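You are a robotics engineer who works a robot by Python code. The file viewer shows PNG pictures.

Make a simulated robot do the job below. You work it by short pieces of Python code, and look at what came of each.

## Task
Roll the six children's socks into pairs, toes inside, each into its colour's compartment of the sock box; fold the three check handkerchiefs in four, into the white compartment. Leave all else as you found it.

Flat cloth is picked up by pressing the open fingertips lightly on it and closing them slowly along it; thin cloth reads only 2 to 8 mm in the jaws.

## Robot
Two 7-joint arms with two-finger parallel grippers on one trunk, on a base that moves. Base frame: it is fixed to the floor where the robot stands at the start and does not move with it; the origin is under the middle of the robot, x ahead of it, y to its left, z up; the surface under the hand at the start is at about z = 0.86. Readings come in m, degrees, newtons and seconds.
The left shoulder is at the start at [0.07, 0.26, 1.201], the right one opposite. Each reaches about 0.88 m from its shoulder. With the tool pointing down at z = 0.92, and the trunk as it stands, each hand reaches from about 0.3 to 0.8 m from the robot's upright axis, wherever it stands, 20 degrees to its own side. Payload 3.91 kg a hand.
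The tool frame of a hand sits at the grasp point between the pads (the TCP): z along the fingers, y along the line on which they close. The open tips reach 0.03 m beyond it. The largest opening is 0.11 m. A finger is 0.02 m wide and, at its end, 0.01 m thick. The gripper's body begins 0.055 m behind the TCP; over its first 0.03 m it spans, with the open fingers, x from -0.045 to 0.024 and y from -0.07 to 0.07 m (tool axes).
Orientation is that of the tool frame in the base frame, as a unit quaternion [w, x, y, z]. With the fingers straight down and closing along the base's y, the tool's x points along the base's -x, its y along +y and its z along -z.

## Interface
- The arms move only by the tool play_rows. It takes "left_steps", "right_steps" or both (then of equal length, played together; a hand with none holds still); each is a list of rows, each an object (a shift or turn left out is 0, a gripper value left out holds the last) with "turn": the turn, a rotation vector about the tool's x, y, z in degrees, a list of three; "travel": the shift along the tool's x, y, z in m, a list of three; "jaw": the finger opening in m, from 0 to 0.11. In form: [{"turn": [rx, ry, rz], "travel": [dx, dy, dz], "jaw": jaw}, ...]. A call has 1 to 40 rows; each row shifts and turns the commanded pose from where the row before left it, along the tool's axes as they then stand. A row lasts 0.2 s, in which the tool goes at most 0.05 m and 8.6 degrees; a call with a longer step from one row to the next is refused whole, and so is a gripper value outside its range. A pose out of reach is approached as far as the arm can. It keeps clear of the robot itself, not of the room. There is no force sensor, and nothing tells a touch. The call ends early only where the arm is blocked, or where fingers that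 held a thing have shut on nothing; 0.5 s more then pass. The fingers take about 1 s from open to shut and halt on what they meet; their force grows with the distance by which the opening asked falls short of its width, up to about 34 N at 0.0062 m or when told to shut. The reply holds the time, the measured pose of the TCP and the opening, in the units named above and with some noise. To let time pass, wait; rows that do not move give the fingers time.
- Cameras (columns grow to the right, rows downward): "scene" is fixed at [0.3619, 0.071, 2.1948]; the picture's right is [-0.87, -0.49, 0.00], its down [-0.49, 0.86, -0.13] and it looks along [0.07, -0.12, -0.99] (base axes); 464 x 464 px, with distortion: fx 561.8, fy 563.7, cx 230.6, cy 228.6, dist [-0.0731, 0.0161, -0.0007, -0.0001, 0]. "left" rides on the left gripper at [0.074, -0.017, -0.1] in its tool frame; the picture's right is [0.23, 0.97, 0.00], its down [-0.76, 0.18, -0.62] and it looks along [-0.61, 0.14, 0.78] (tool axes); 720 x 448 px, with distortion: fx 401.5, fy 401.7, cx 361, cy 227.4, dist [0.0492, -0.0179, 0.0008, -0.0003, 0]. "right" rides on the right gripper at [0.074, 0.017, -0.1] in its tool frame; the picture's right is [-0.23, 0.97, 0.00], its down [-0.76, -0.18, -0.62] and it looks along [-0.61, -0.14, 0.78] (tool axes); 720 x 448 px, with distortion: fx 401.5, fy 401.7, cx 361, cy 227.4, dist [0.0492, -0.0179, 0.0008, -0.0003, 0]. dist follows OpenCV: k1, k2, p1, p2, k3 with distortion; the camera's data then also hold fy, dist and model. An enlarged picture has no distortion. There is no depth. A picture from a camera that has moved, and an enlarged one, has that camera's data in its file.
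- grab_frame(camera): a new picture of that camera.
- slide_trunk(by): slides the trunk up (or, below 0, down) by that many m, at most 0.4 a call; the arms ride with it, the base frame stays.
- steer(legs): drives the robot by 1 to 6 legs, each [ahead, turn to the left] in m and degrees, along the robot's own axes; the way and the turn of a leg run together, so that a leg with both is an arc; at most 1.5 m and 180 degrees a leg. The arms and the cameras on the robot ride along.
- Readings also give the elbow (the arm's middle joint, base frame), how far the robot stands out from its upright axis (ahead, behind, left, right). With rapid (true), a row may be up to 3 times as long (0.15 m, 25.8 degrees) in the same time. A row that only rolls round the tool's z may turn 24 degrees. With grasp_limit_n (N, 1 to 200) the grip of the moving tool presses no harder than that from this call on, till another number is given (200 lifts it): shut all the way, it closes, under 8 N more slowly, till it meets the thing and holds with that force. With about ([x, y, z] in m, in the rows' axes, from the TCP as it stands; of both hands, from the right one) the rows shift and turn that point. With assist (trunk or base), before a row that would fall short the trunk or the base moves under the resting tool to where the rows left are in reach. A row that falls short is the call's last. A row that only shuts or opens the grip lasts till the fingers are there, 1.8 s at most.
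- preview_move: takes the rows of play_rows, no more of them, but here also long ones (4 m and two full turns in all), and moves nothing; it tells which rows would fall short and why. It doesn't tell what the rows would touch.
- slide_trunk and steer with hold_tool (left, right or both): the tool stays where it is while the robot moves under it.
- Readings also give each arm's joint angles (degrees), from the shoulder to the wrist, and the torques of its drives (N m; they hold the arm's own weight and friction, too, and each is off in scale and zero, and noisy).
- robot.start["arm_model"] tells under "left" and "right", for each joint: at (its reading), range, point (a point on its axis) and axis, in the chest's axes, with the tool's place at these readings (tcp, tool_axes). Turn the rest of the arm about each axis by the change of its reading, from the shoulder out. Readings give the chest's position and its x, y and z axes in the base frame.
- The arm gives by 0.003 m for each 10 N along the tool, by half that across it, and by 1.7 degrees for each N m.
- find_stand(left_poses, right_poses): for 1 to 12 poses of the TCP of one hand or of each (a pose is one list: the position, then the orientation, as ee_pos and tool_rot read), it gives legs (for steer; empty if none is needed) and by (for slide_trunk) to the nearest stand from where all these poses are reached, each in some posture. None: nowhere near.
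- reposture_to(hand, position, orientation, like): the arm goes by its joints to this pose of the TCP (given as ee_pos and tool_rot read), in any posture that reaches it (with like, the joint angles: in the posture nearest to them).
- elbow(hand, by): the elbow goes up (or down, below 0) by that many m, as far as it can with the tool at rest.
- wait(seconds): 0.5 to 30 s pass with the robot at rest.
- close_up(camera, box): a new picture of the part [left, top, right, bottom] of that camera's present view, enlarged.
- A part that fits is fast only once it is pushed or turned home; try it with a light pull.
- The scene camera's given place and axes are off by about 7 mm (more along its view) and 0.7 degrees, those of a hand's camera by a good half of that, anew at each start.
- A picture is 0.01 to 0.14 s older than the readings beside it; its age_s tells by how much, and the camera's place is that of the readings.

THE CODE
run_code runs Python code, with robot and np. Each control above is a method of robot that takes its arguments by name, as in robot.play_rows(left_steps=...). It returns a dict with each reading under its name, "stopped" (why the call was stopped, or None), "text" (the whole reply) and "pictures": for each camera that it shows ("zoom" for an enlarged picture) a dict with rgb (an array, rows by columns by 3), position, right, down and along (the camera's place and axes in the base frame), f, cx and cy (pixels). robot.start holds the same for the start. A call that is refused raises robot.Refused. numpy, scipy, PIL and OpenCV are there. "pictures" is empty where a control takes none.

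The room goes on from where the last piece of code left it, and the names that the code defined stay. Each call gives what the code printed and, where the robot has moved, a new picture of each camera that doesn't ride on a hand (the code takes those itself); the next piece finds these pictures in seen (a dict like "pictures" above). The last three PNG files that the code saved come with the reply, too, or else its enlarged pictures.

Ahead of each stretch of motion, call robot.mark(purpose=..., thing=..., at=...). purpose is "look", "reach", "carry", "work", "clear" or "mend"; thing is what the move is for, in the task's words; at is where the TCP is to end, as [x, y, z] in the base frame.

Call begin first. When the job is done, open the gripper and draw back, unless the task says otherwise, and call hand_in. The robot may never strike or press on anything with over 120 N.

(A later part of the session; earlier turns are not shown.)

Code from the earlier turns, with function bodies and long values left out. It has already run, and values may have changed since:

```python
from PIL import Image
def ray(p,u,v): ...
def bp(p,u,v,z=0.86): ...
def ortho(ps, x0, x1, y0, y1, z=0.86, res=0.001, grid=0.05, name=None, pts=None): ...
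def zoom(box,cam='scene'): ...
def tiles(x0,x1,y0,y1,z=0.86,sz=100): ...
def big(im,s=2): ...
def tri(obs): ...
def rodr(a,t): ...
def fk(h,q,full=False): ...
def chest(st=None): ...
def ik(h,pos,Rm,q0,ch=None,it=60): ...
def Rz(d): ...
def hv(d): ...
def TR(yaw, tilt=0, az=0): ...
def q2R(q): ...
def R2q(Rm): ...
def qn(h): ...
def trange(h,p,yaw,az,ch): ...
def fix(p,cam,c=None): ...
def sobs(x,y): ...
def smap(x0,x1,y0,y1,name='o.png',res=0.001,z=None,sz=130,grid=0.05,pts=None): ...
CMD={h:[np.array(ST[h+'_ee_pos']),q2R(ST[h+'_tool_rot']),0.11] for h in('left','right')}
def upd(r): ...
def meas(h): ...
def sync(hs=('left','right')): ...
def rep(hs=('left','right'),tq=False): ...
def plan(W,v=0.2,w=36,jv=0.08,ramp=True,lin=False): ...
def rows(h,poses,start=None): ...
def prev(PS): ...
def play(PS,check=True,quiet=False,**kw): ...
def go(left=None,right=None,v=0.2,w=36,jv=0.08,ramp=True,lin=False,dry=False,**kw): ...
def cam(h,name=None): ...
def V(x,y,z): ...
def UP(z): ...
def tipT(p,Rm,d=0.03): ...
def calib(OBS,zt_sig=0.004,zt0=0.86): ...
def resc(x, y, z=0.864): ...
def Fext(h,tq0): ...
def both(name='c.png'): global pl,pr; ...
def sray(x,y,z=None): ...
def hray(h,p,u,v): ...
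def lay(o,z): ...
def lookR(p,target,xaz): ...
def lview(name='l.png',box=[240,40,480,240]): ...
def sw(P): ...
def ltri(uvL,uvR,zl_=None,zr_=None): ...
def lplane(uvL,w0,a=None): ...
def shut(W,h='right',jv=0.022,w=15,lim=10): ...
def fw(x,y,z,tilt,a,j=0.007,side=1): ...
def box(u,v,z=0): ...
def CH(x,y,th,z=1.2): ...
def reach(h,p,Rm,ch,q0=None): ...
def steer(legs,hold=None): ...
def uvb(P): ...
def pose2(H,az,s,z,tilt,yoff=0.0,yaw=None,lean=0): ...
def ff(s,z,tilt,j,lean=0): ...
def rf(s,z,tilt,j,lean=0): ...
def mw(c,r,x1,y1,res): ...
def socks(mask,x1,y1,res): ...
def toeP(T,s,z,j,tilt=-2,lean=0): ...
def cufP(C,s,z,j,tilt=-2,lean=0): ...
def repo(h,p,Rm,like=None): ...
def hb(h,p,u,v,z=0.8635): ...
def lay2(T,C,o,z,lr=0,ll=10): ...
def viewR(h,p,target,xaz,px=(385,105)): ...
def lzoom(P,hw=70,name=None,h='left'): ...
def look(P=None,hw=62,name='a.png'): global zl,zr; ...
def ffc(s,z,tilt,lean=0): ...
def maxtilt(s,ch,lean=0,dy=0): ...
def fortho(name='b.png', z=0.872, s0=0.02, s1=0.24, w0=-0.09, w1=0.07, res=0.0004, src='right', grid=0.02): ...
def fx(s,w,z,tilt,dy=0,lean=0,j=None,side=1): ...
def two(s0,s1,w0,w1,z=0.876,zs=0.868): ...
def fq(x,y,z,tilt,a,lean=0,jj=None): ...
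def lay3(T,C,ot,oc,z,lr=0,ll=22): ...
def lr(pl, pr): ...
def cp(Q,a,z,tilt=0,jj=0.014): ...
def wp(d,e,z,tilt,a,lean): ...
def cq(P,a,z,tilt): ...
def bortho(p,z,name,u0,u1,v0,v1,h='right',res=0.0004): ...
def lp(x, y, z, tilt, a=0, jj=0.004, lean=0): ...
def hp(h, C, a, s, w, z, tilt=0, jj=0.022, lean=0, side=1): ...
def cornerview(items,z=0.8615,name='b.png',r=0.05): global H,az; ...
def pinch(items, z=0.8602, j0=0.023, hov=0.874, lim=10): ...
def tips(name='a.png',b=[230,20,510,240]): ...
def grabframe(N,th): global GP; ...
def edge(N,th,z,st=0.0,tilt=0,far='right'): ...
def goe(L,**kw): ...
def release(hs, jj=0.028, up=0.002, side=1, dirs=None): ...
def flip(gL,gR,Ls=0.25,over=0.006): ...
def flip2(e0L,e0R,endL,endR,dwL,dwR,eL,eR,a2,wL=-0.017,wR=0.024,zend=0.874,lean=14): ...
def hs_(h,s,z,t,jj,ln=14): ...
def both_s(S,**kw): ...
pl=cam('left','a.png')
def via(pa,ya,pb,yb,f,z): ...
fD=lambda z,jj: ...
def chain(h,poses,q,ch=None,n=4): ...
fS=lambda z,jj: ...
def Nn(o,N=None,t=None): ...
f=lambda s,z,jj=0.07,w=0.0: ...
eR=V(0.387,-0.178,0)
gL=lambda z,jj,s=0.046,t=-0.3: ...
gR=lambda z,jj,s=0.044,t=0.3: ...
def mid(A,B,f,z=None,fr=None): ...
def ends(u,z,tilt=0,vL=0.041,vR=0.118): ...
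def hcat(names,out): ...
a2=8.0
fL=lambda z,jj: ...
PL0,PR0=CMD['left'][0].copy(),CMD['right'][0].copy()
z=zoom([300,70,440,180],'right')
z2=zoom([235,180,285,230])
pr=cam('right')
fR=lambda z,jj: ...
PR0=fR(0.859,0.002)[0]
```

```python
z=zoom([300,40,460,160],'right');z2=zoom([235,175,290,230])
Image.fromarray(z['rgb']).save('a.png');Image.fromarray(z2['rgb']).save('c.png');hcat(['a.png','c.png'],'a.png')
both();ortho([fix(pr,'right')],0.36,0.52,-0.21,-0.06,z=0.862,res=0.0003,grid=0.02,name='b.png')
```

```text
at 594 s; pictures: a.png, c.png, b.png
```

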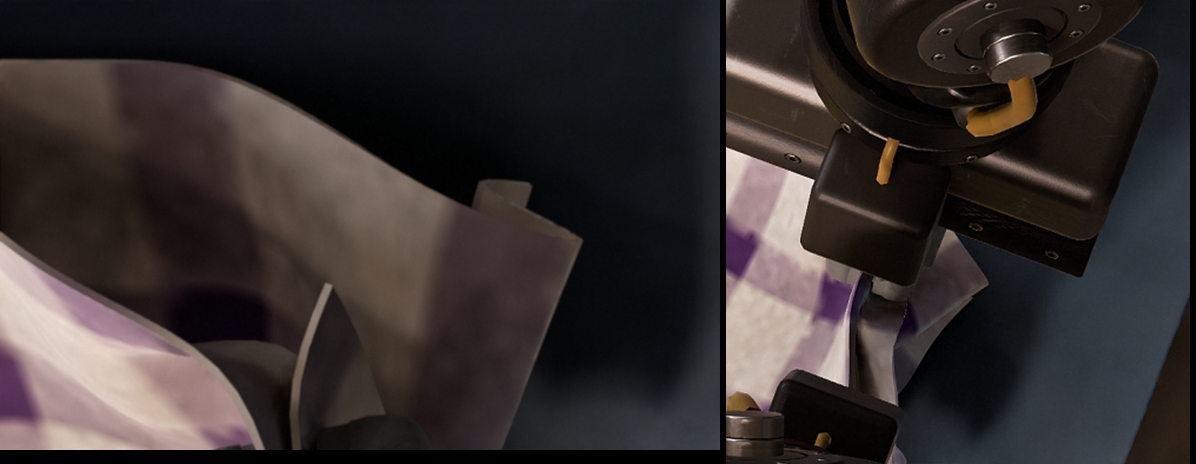

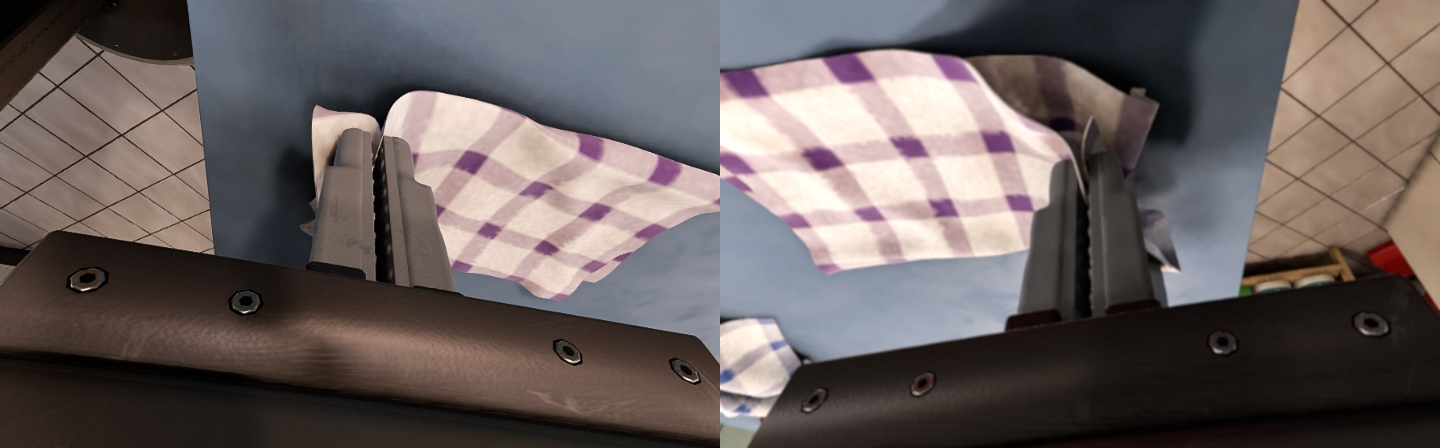

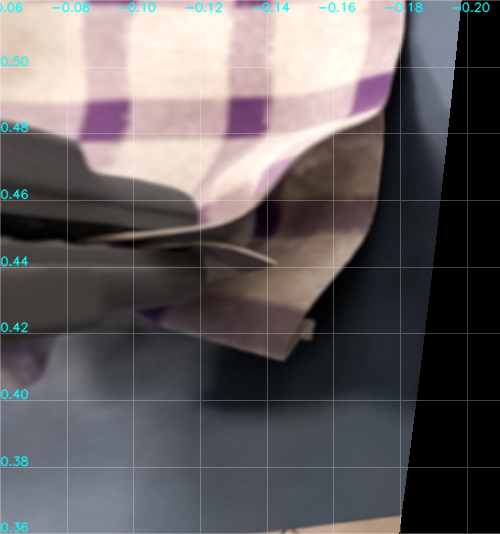

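```python
robot.mark(purpose='mend',thing='purple check handkerchief',at=[float(x) for x in PL0])
d=0.003*hv(a2)
def sh(P,d): return (P[0]+d,P[1],P[2])
go(left=[(PL0+V(0.006,0,0.02),None,None),(sh(fL(0.861,0.002),d)[0],None,None)],right=[(PR0+V(0.006,0,0.02),None,None),(sh(fR(0.861,0.002),d)[0],None,None)],v=0.05,quiet=True)
for h in CMD: CMD[h][2]=0.002
go(left=[sh(fL(0.861,0.04),d)],right=[sh(fR(0.861,0.05),d)],jv=0.035,ramp=False,lin=True,grasp_limit_n=200)
tips('a.png',[220,30,500,280])
```

```text
left t=597.4 [ 0.4009 -0.0698  0.893 ] err mm [0.1 1.2 0.6] deg [-0.3  0.  -0.1] jaw 0.04 q [102, 15, -120, 110, -47, 6, 72] [19.4, -0.3, 5.41, 0.73, 0.18, -0.32, 0.05]
  right t=597.4 [ 0.4175 -0.1548  0.8937] err mm [0.4 0.  1.2] deg [ 0.2  0.1 -0.1] jaw 0.0504 q [92, 10, -104, 117, -66, -12, 126] [15.93, 0.69, 6.61, -0.16, 0.28, 0.43, 0.19]
at 597 s; pictures: scene, a.png
```

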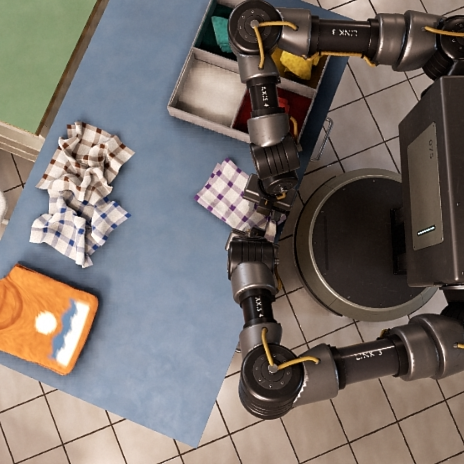

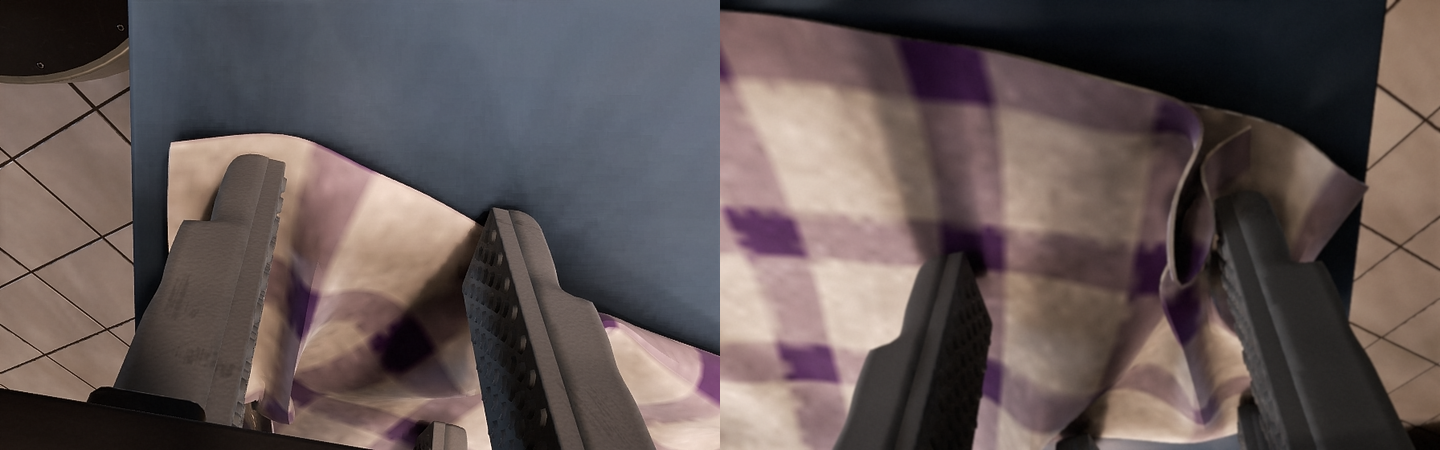

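```python
both()
smap(0.32,0.66,-0.28,0.02,'o.png',res=0.0005,sz=80,z=0.864,grid=0.02)
```

```text
at 597 s; pictures: c.png, o.png
```

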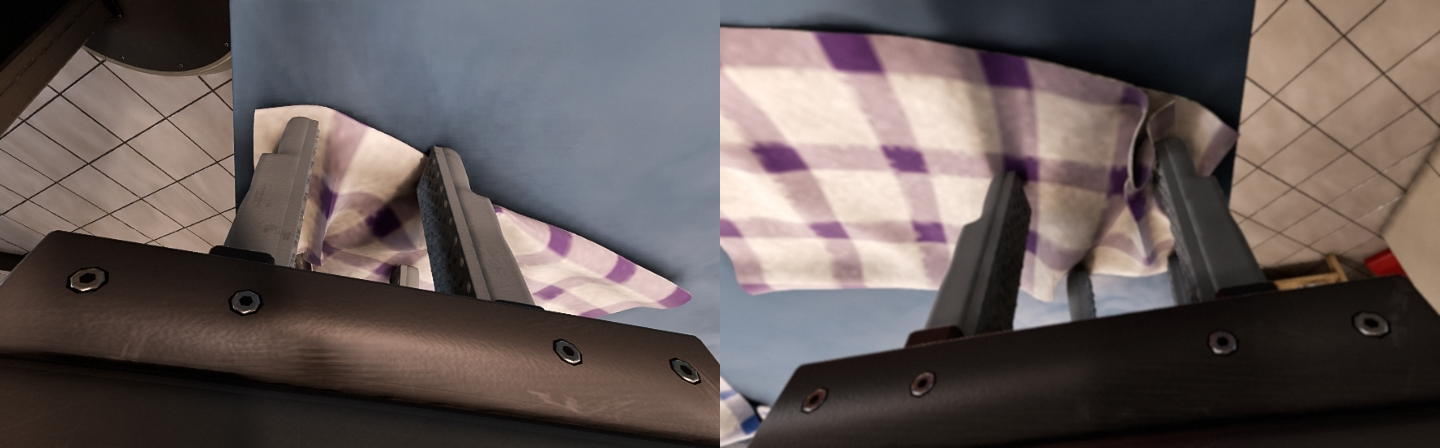

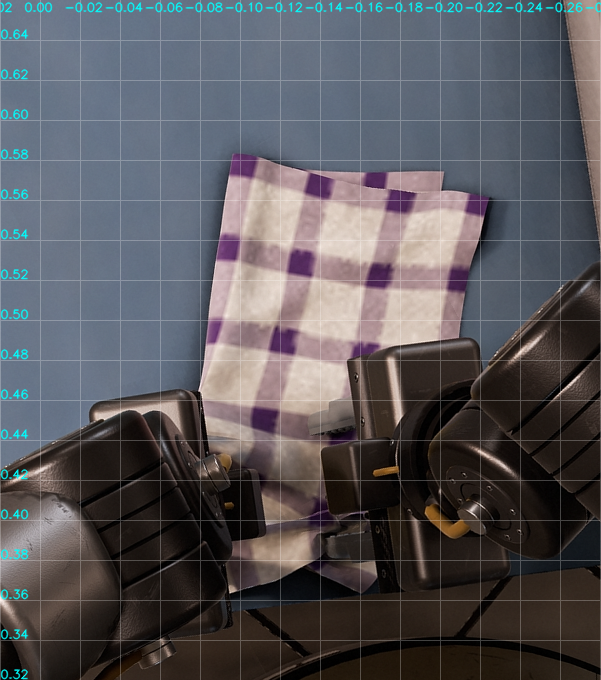

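```python
FL={'left':180,'right':0};a2=171.0
eL=V(0.583,-0.096,0);eR=V(0.574,-0.202,0)
gL=lambda z,jj,s=0.046,t=0.0:hp('left',eL,a2,s,-0.016,z+0.0024,t,jj,14)
gR=lambda z,jj,s=0.050,t=0.0:hp('right',eR,a2,s,0.020,z+0.0024,t,jj,-14)
A={h:[x.copy() if hasattr(x,'copy') else x for x in CMD[h]] for h in CMD}
BL,BR=gL(0.895,0.036),gR(0.895,0.036)
WL=[(A['left'][0]+UP(0.035),A['left'][1],0.04),mid(A['left'],BL,0.5,0.94),BL]
WR=[(A['right'][0]+UP(0.035),A['right'][1],0.05),mid(A['right'],BR,0.5,0.94),BR]
robot.mark(purpose='reach',thing='purple check handkerchief',at=[float(x) for x in BL[0]])
go(left=WL,right=WR,v=0.12,w=36)
both()
smap(0.32,0.66,-0.28,0.02,'o.png',res=0.0005,sz=80,z=0.864,grid=0.02)
```

```text
left t=600.4 [ 0.5539 -0.0987  0.9258] err mm [-0.1  1.6 -0.7] deg [-0.3  0.2  0.2] jaw 0.0372 q [103, -8, -126, 66, -49, 37, 44] [23.8, 0.57, 5.19, -3.16, 0.36, -0.26, -0.04]
  right t=600.4 [ 0.5445 -0.1854  0.9256] err mm [ 0.1 -1.  -0.9] deg [ 0.  -0.2  0.1] jaw 0.0356 q [96, 23, -103, 108, -67, -6, 123] [19.99, 0.27, 8.17, -1.46, 0.54, -0.04, 0.11]
at 600 s; pictures: scene, c.png, o.png
```

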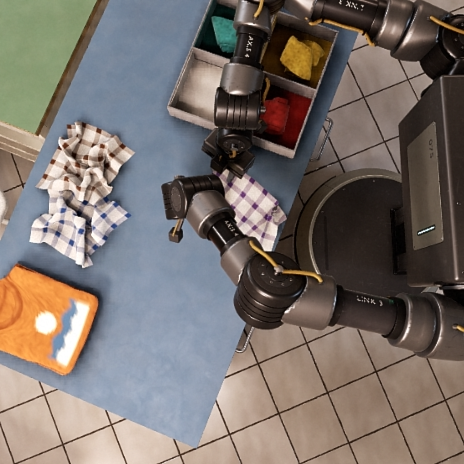

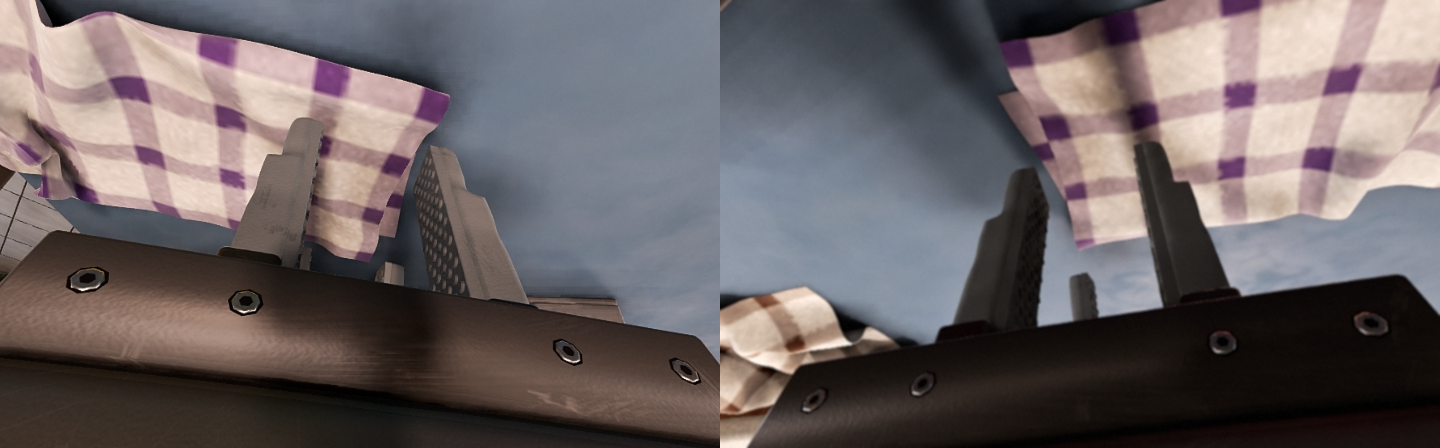

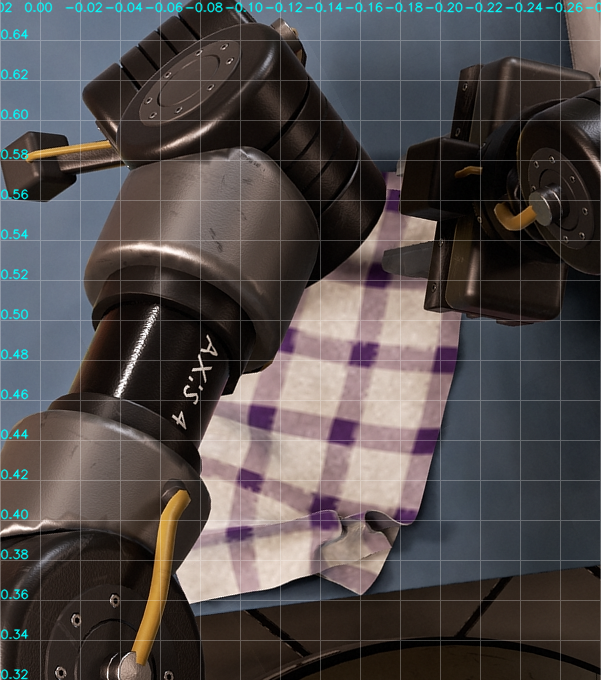

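```python
z=zoom([250,195,295,240]);z2=zoom([0,60,160,220],'left')
Image.fromarray(z['rgb']).save('a.png');Image.fromarray(z2['rgb'][::-1,::-1]).save('c.png');hcat(['a.png','c.png'],'a.png')
```

```text
at 600 s; pictures: a.png
```

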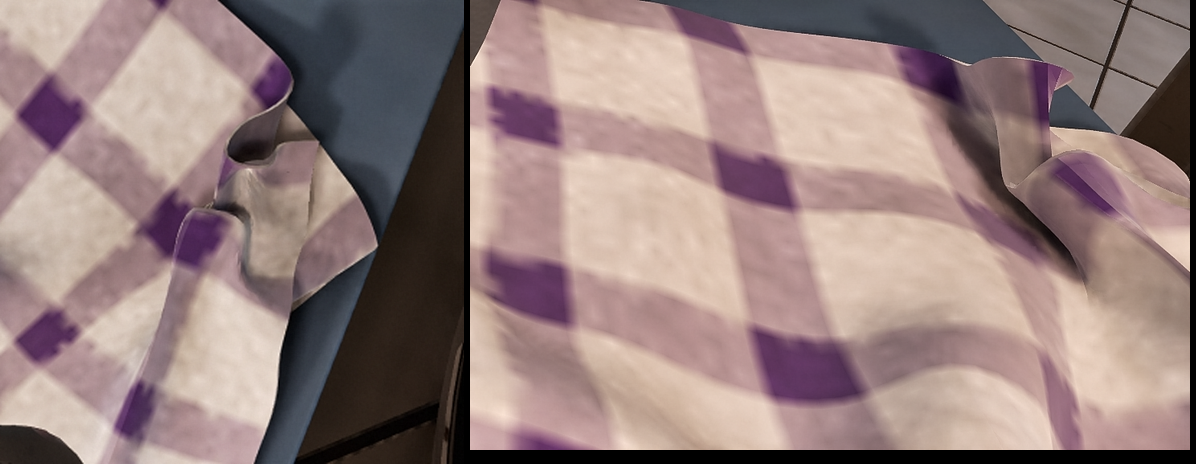

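```python
pinR=lambda z:hp('right',eR,180,-0.002,0.013,z+0.0029,4,0.036,-14)
drL=lambda z,d=0:hp('left',V(0.545,-0.129,0),171,0.018,d,z+0.0024,0,0.036,14)
robot.mark(purpose='work',thing='purple check handkerchief',at=[float(x) for x in drL(0.8608,0.021)[0]])
go(left=[drL(0.88),drL(0.872)],right=[pinR(0.88),pinR(0.868)],v=0.08)
pr=cam('right');ortho([fix(pr,'right')],0.50,0.63,-0.25,-0.10,z=0.862,res=0.00025,grid=0.01,name='b.png')
tips('a.png',[220,30,500,280])
```

```text
left t=602.1 [ 0.5459 -0.1207  0.903 ] err mm [-0.2  1.1 -0.5] deg [-0.3  0.2  0.2] jaw 0.0372 q [101, -9, -124, 68, -48, 33, 46] [24.14, 1.31, 5.41, -2.1, 0.34, -0.33, -0.01]
  right t=602.1 [ 0.5916 -0.1972  0.9009] err mm [-0.3 -0.9 -0.3] deg [0.1 0.1 0. ] jaw 0.0356 q [95, 26, -107, 102, -62, -6, 104] [20.49, 0.73, 8.08, -1.58, 0.63, -0.08, 0.07]
at 602 s; pictures: scene, b.png, a.png
```

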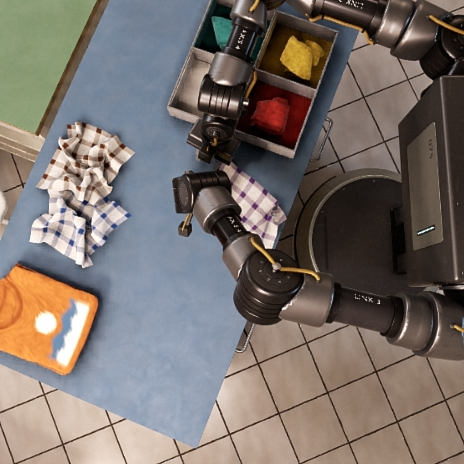

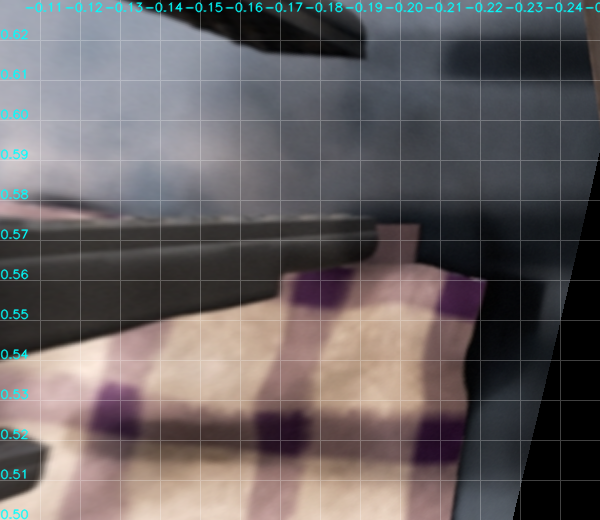

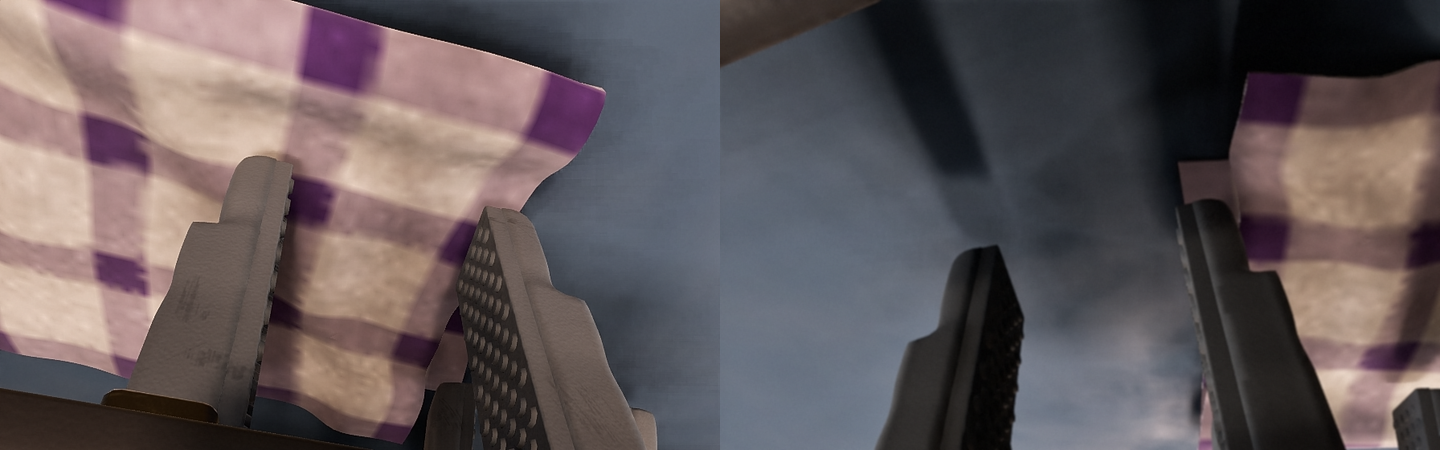

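```python
pinR=lambda z:hp('right',eR,180,-0.0035,0.012,z+0.0029,4,0.036,-14)
go(left=[drL(0.8606)],right=[pinR(0.8595)],v=0.04)
go(left=[drL(0.8606,0.018)],v=0.025)
pr=cam('right');ortho([fix(pr,'right')],0.50,0.63,-0.25,-0.10,z=0.862,res=0.00025,grid=0.01,name='b.png')
both()
```

```text
left t=603.1 [ 0.5458 -0.1207  0.8932] err mm [-0.3  1.1  1.1] deg [-0.3 -0.2  0.3] jaw 0.033 q [100, -9, -125, 68, -48, 32, 46] [20.81, 0.67, 4.6, -1.63, 0.34, -0.45, 0.03]
  right t=603.1 [ 0.5932 -0.1978  0.8941] err mm [-0.2 -0.5  1.4] deg [ 0.2  0.2 -0.1] jaw 0.0353 q [94, 26, -107, 101, -61, -6, 103] [19.32, 1.96, 7.25, -1.22, 0.26, 0.17, 0.06]
  left t=604.4 [ 0.5485 -0.1046  0.8932] err mm [-0.5 -0.5  1.1] deg [-0.3 -0.1  0.1] jaw 0.0361 q [100, -8, -126, 67, -48, 34, 44] [21.9, 1.62, 3.39, -2.49, -0.17, -0.58, 0.01]
at 604 s; pictures: scene, b.png, c.png
```

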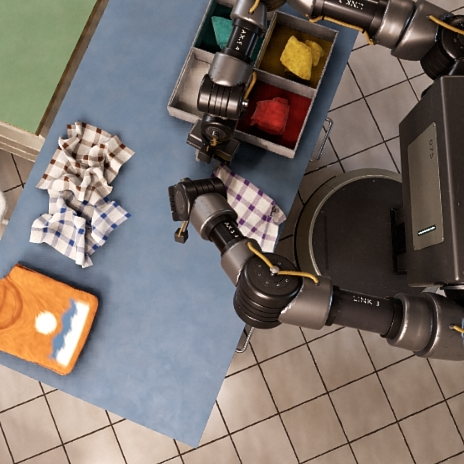

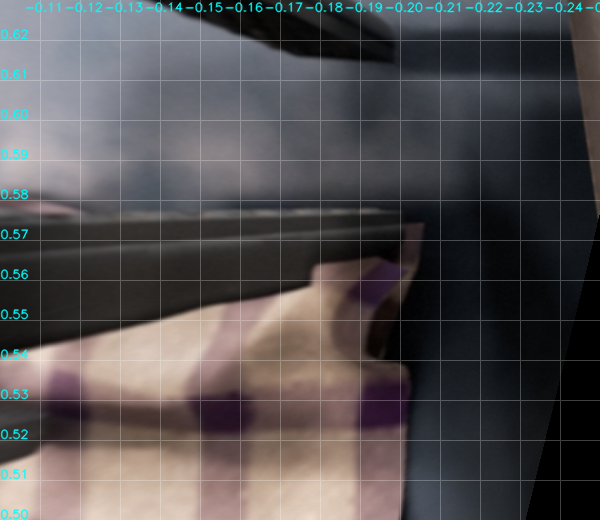

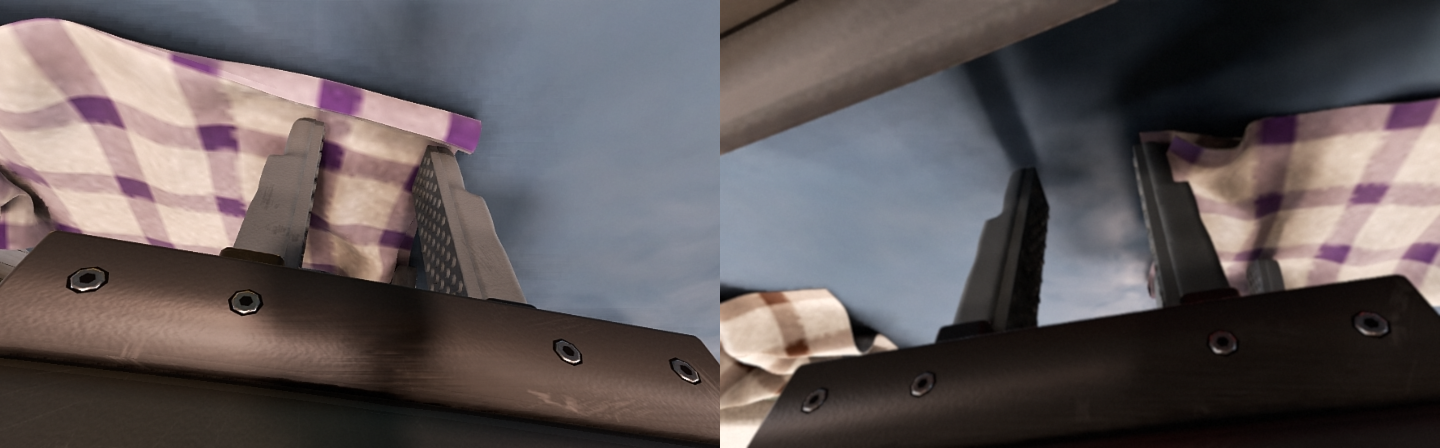

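```python
a2=176.0
eL=V(0.582,-0.088,0);eR=V(0.574,-0.204,0)
gL=lambda z,jj,s=0.046,t=0.0:hp('left',eL,a2,s,-0.017,z+0.0024,t,jj,14)
gR=lambda z,jj,s=0.050,t=0.0:hp('right',eR,a2,s,0.03,z+0.0024,t,jj,-14)
robot.mark(purpose='reach',thing='purple check handkerchief',at=[float(x) for x in gL(0.885,0.038)[0]])
go(left=[drL(0.866,0.018),drL(0.88,0.018),gL(0.886,0.038)],right=[pinR(0.878),sh(pinR(0.888),V(-0.01,0.002,0)),gR(0.886,0.038)],v=0.08)
both();ortho([fix(pl,'left')],0.46,0.61,-0.23,-0.06,z=0.863,res=0.00028,grid=0.02,name='a.png');ortho([fix(pr,'right')],0.46,0.61,-0.23,-0.06,z=0.863,res=0.00028,grid=0.02,name='b.png');hcat(['a.png','b.png'],'b.png')
```

```text
left t=606.2 [ 0.5545 -0.0944  0.9169] err mm [ 0.1  1.4 -0.6] deg [-0.1 -0.  -0.1] jaw 0.0392 q [102, -7, -125, 67, -48, 35, 49] [23.5, 0.57, 5.18, -2.43, 0.43, -0.27, -0.04]
  right t=606.2 [ 0.5439 -0.1798  0.917 ] err mm [-0.8 -0.6 -0.5] deg [-0.1 -0.1 -0.2] jaw 0.0386 q [96, 22, -104, 107, -65, -5, 117] [19.86, 0.97, 8.24, -1.06, 0.72, 0.16, 0.06]
at 606 s; pictures: scene, c.png, b.png
```

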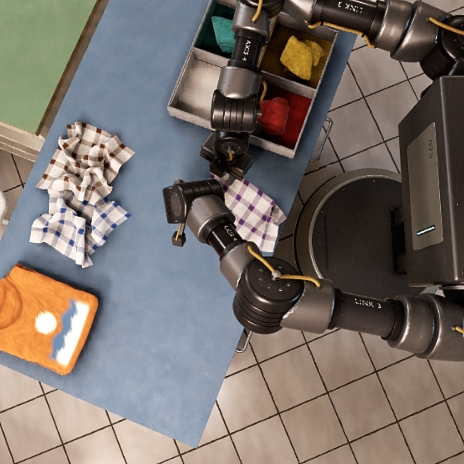

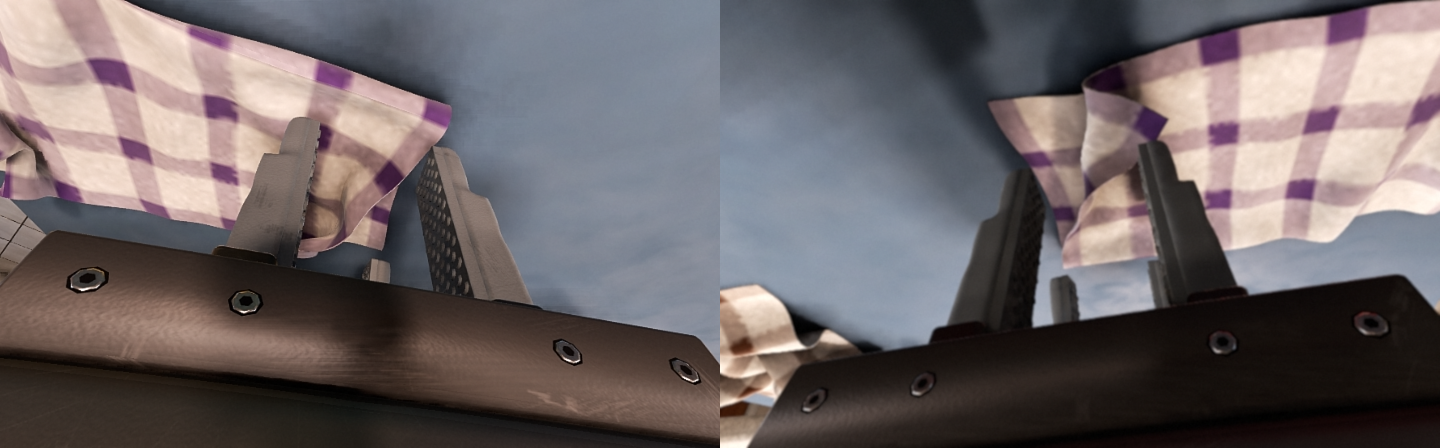

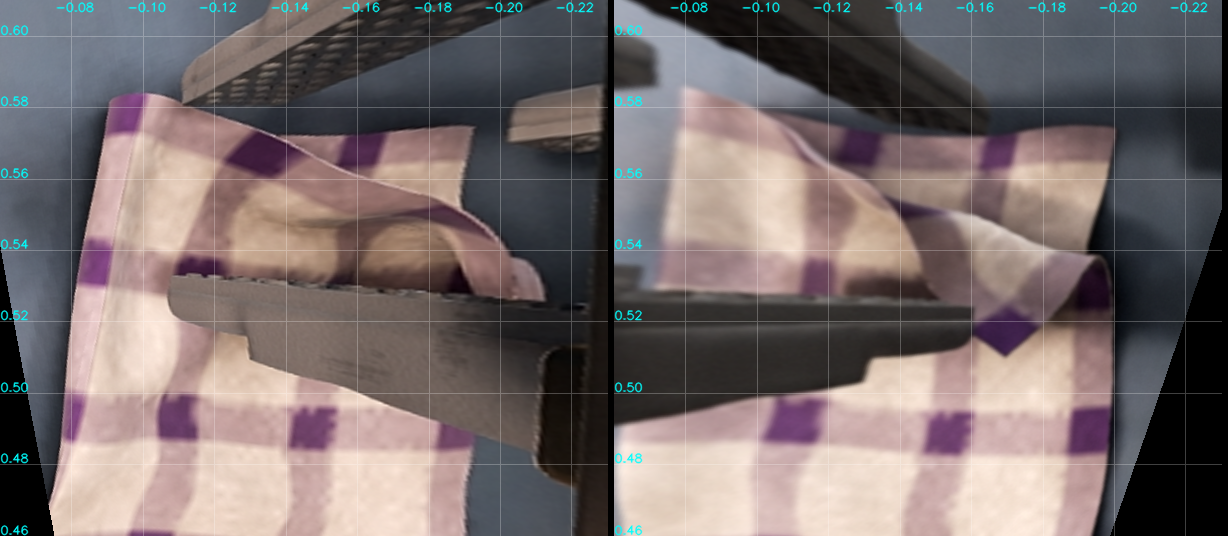

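```python
robot.mark(purpose='mend',thing='purple check handkerchief',at=[float(x) for x in gR(0.91,0.038)[0]])
go(right=[sh(gR(0.91,0.038),V(0.008,0,0))],v=0.06)
both()
```

```text
right t=607.6 [ 0.5521 -0.1798  0.941 ] err mm [-0.6 -0.6 -0.5] deg [-0.1 -0.1 -0.2] jaw 0.0386 q [98, 23, -102, 106, -67, -2, 117] [20.03, 0.47, 8.07, -1.86, 0.72, 0.05, 0.25]
at 608 s; pictures: scene, c.png
```

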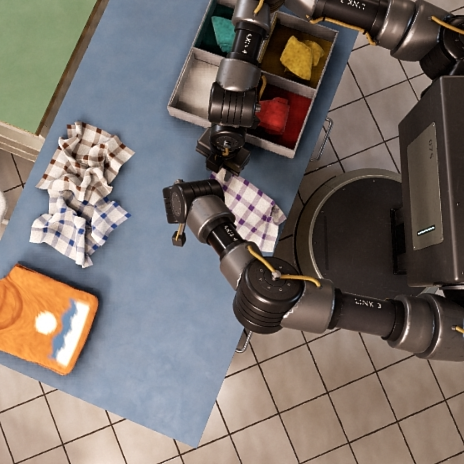

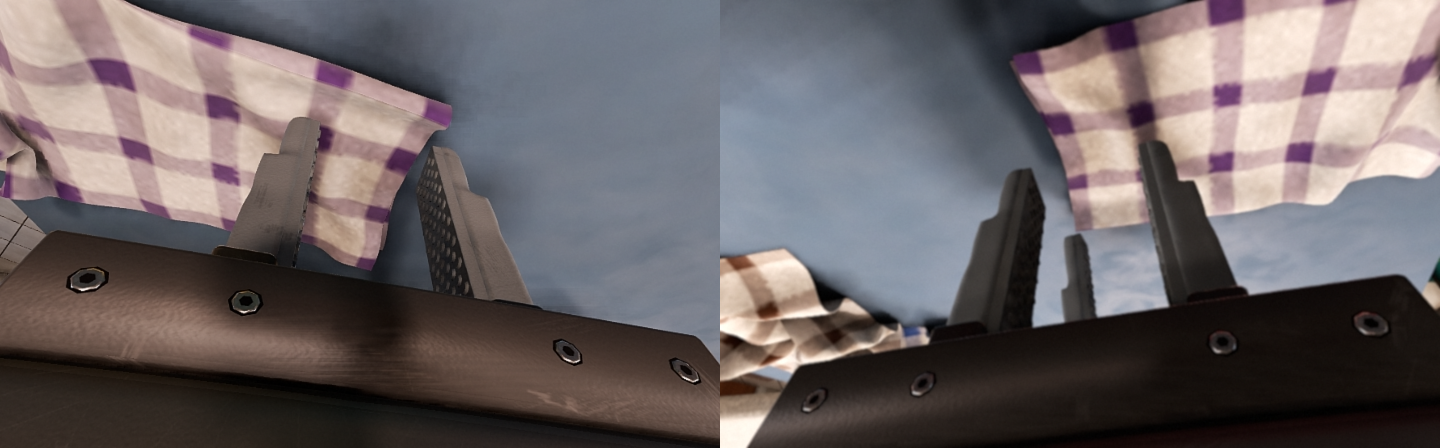

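```python
def duo(x0,x1,y0,y1,z=0.863,res=0.00028,grid=0.02):
    global pl,pr
    pl=cam('left');pr=cam('right');ortho([fix(pl,'left')],x0,x1,y0,y1,z=z,res=res,grid=grid,name='a.png');ortho([fix(pr,'right')],x0,x1,y0,y1,z=z,res=res,grid=grid,name='b.png');hcat(['a.png','b.png'],'b.png')
duo(0.42,0.61,-0.23,-0.05)
```

```text
at 608 s; pictures: b.png
```

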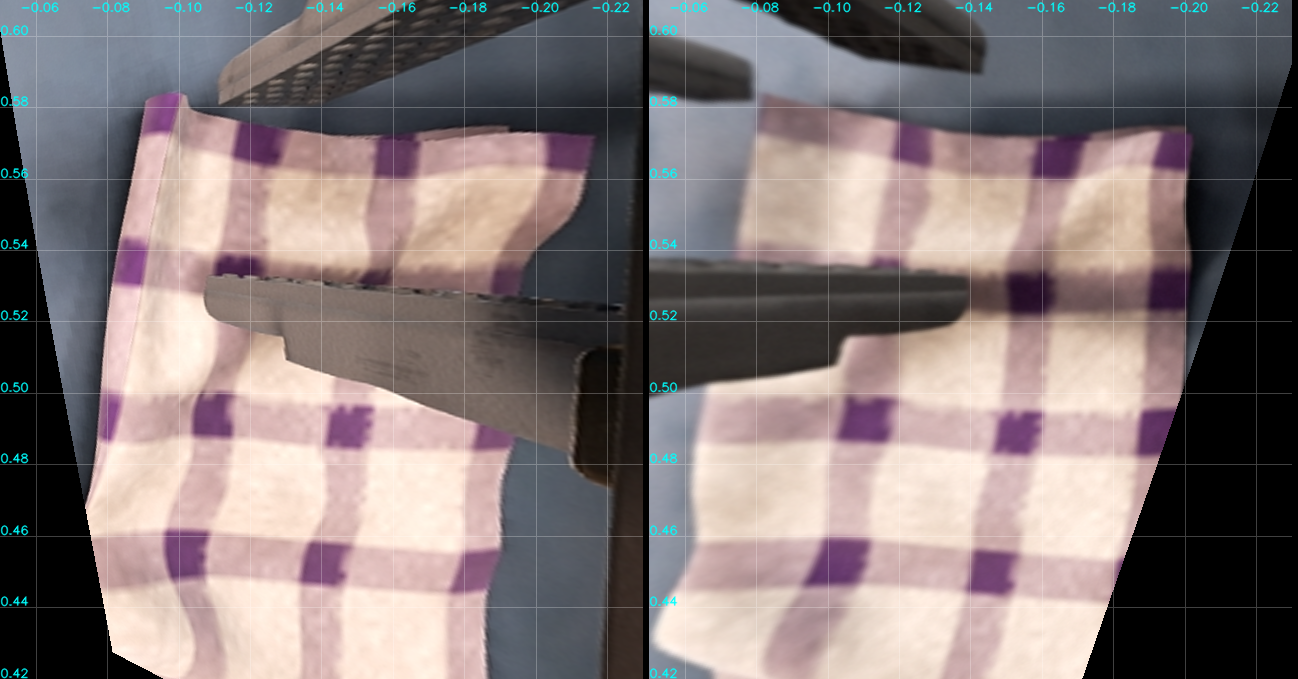

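```python
eL=V(0.582,-0.086,0);eR=V(0.573,-0.198,0)
fL=lambda z,jj:hp('left',eL,a2,0.053,-0.014,z+0.0024,0.3,jj,14)
fR=lambda z,jj:hp('right',eR,a2,0.050,0.025,z+0.0024,-0.1,jj,-14)
robot.mark(purpose='reach',thing='purple check handkerchief',at=[float(x) for x in fL(0.858,0.002)[0]])
go(left=[fL(0.876,0.038),fL(0.858,0.038)],right=[fR(0.876,0.038),fR(0.858,0.038)],v=0.06)
go(left=[fL(0.858,0.017)],right=[fR(0.858,0.017)],jv=0.022,ramp=False,lin=True,grasp_limit_n=30)
tips('a.png',[220,30,500,280])
```

```text
left t=609.8 [ 0.5469 -0.0899  0.8931] err mm [-0.6  0.4  3.5] deg [-0.1 -0.   0. ] jaw 0.0389 q [100, -6, -126, 68, -47, 32, 48] [19.84, -0.7, 3.3, -1.25, 0.07, -0.25, -0.04]
  right t=609.8 [ 0.5422 -0.1787  0.8932] err mm [-1.2 -0.6  3.7] deg [ 0.2 -0.2 -0.1] jaw 0.0381 q [92, 22, -105, 105, -63, -8, 115] [17.02, 0.97, 4.84, -0.93, -0.03, 0.29, 0.23]
  left t=611.4 [ 0.5374 -0.0895  0.893 ] err mm [0.4 0.1 3.4] deg [-0.1 -0.1 -0. ] jaw 0.0162 q [100, -4, -125, 72, -47, 29, 49] [19.26, 0.83, 3.31, -0.77, -0.38, -0.43, 0.02]
  right t=611.4 [ 0.5335 -0.1778  0.8933] err mm [ 0.6 -0.4  3.8] deg [ 0.3 -0.2 -0.4] jaw 0.016 q [92, 22, -105, 106, -63, -9, 117] [15.44, -0.58, 5.58, -0.53, 0.47, 0.69, 0.27]
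at 611 s; pictures: scene, a.png
```

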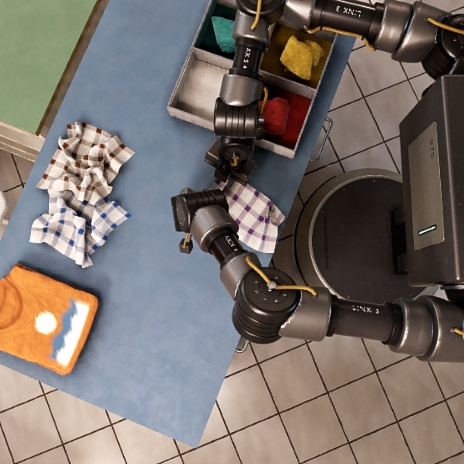

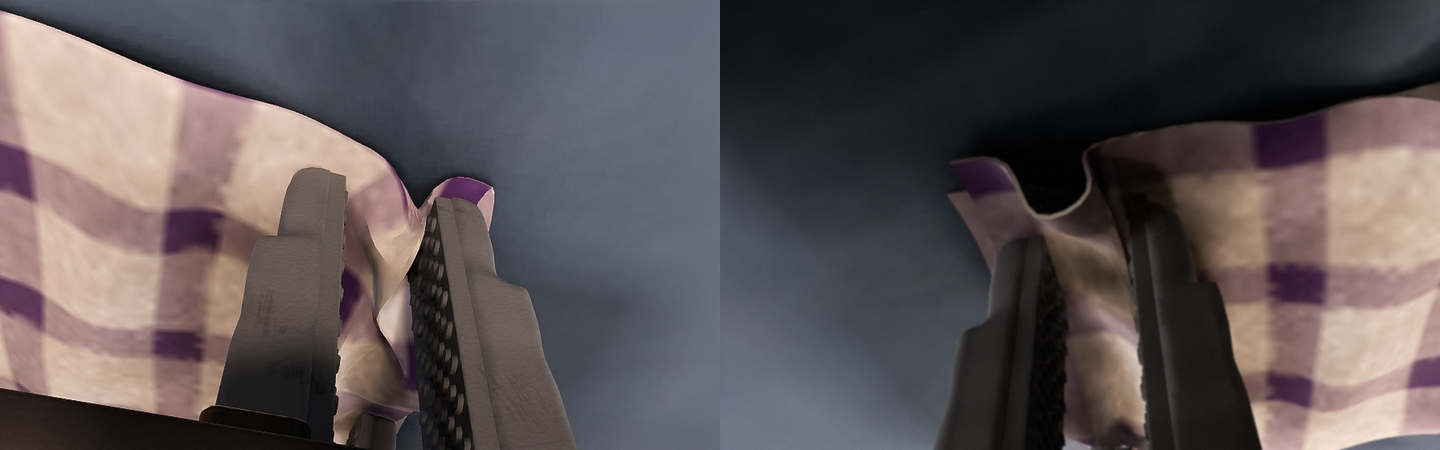

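```python
go(left=[fL(0.858,0.012)],right=[fR(0.858,0.012)],jv=0.022,ramp=False,lin=True,quiet=True)
go(left=[(fL(0.8585,0.002)[0],None,0.0)],right=[(fR(0.8585,0.002)[0],None,0.0)],ramp=False,jv=0.02,v=0.015)
tips('a.png',[220,30,500,280])
PL0,PR0=CMD['left'][0].copy(),CMD['right'][0].copy()
robot.mark(purpose='carry',thing='purple check handkerchief',at=[float(x) for x in PL0+V(-0.01,0,0.045)])
D=[V(-0.002,0,0.02),V(-0.008,0.001,0.045)]
go(left=[(PL0+d,None,None) for d in D],right=[(PR0+d,None,None) for d in D],v=0.06)
tips('b.png',[220,30,500,280])
```

```text
left t=613.4 [ 0.5292 -0.0894  0.8932] err mm [-0.3 -0.3  3.2] deg [-0.1 -0.3 -0.1] jaw 0.002 q [100, -3, -124, 75, -47, 28, 50] [20.11, 0.34, 3.08, -1.12, -0.52, -0.22, -0.04]
  right t=613.4 [ 0.5254 -0.1772  0.8936] err mm [-0.  -0.3  3.6] deg [ 0.5 -0.3 -0.1] jaw 0.0028 q [92, 21, -105, 108, -63, -10, 118] [15.92, 0.28, 4.5, 0.01, 0.08, 0.76, 0.27]
  left t=614.8 [ 0.5208 -0.0873  0.9352] err mm [-0.7  0.8  0.2] deg [-0.1 -0.1  0. ] jaw 0.002 q [105, 0, -121, 79, -50, 29, 52] [23.76, 1.88, 5.37, -2.4, 0.02, -0.47, -0.07]
  right t=614.8 [ 0.5167 -0.1759  0.9351] err mm [-0.7 -0.   0.1] deg [0.3 0.1 0. ] jaw 0.0028 q [96, 21, -102, 111, -67, -6, 123] [19.53, 1.45, 7.53, -0.97, 0.18, 0.48, 0.23]
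at 615 s; pictures: scene, a.png, b.png
```

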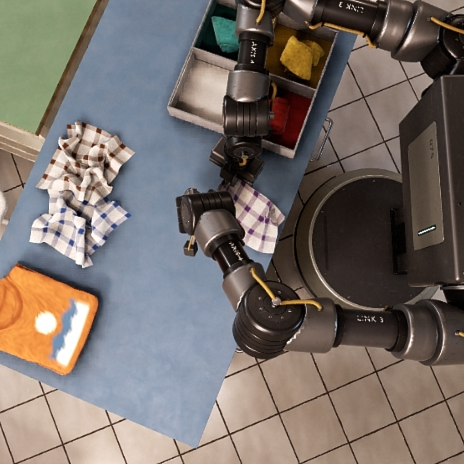

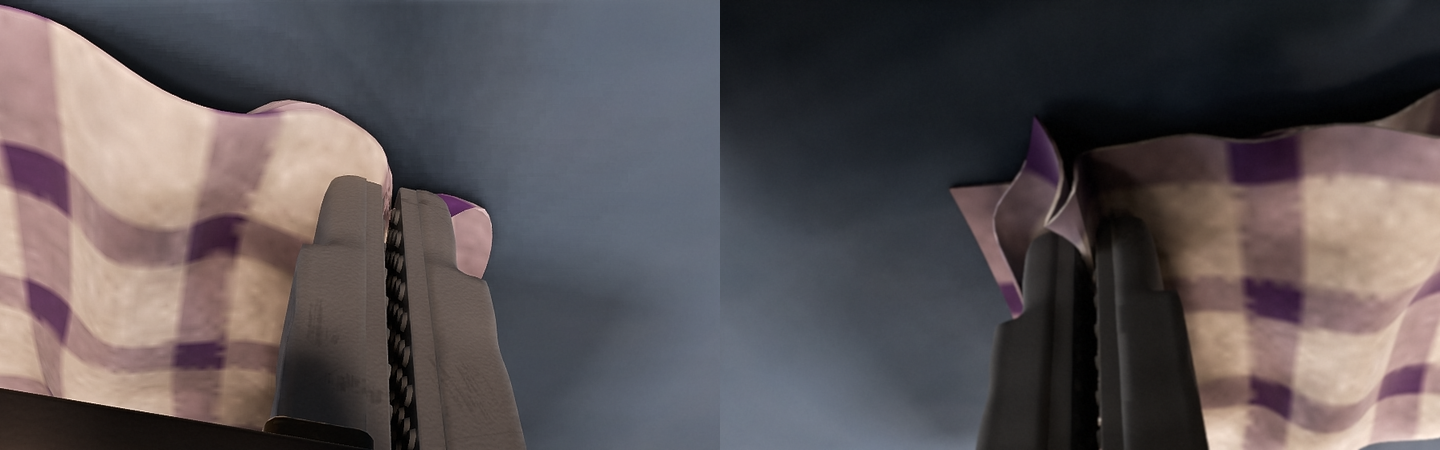

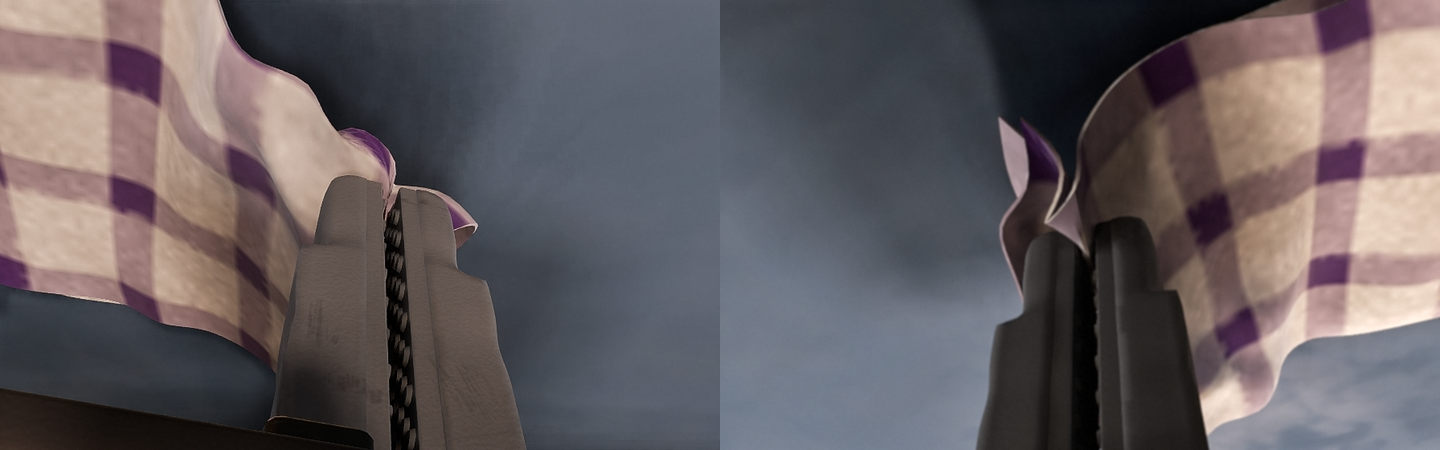

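```python
def grabpair(PL,RL,PR,RR):
    global GQ
    tl=PL+0.03*RL[:,2];tr=PR+0.03*RR[:,2];M=(tl+tr)/2;d=tl-tr;t=np.degrees(np.arctan2(d[1],d[0]))-90
    GQ={'left':(Rz(-t)@(tl-M),Rz(-t)@RL),'right':(Rz(-t)@(tr-M),Rz(-t)@RR)};print('mid',M.round(4),'th',round(t,1),'sep',np.linalg.norm(d).round(4));return M,t
def pair(M,t,z,pitch=0,roll=0):
    # z: height of the tip centres; pitch<0: bodies lean toward the robot
    out={}
    for h in GQ:
        o,Rm=GQ[h];Rt=Rz(t)@rodr(V(0,1,0),np.radians(pitch))@Rm
        out[h]=(V(M[0],M[1],z)+Rz(t)@rodr(V(1,0,0),np.radians(roll))@o-0.03*Rt[:,2],Rt)
    return out
M0,t0=grabpair(PL0,CMD['left'][1],PR0,CMD['right'][1])
BC=V(0.044,-0.347,0);turn=-26.7
Mb=box(0.24,0.077);Mpre=BC+Rz(-turn)@(Mb-BC);print(Mb,Mpre)
L=[pair(M0+V(-0.012,0.003,0),t0,0.98),pair(M0+V(0.0,0.015,0),t0+5,1.07),pair((M0+Mpre)/2,t0+20,1.125),pair(Mpre,8.2-turn,1.14,-3)]
robot.mark(purpose='carry',thing='purple check handkerchief',at=[float(x) for x in L[-1]['left'][0]])
goe(L,v=0.11,w=25)
both()
z=zoom([150,130,270,250]);Image.fromarray(z['rgb']).save('a.png')
```

```text
mid [ 0.5275 -0.133   0.8609] th -2.6 sep 0.0734
[ 0.66867295 -0.33604317  0.        ] [ 0.59714183 -0.05653406  0.        ]
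  left t=618.5 [ 0.5712 -0.0196  1.1686] err mm [ 0.4  1.7 -0.5] deg [-0.3 -0.1  0.1] jaw 0.002 q [124, 0, -116, 62, -66, 44, 73] [22.91, 3.33, 4.32, -3.54, 0.15, -0.55, 0.04]
  right t=618.5 [ 0.6205 -0.0942  1.1692] err mm [-0.4 -0.7  0.1] deg [ 0.   0.1 -0.2] jaw 0.0028 q [124, 4, -120, 62, -66, 48, 61] [21.73, 4.02, 5.24, -4.98, 0.38, -0.07, 0.04]
at 619 s; pictures: scene, c.png, a.png
```

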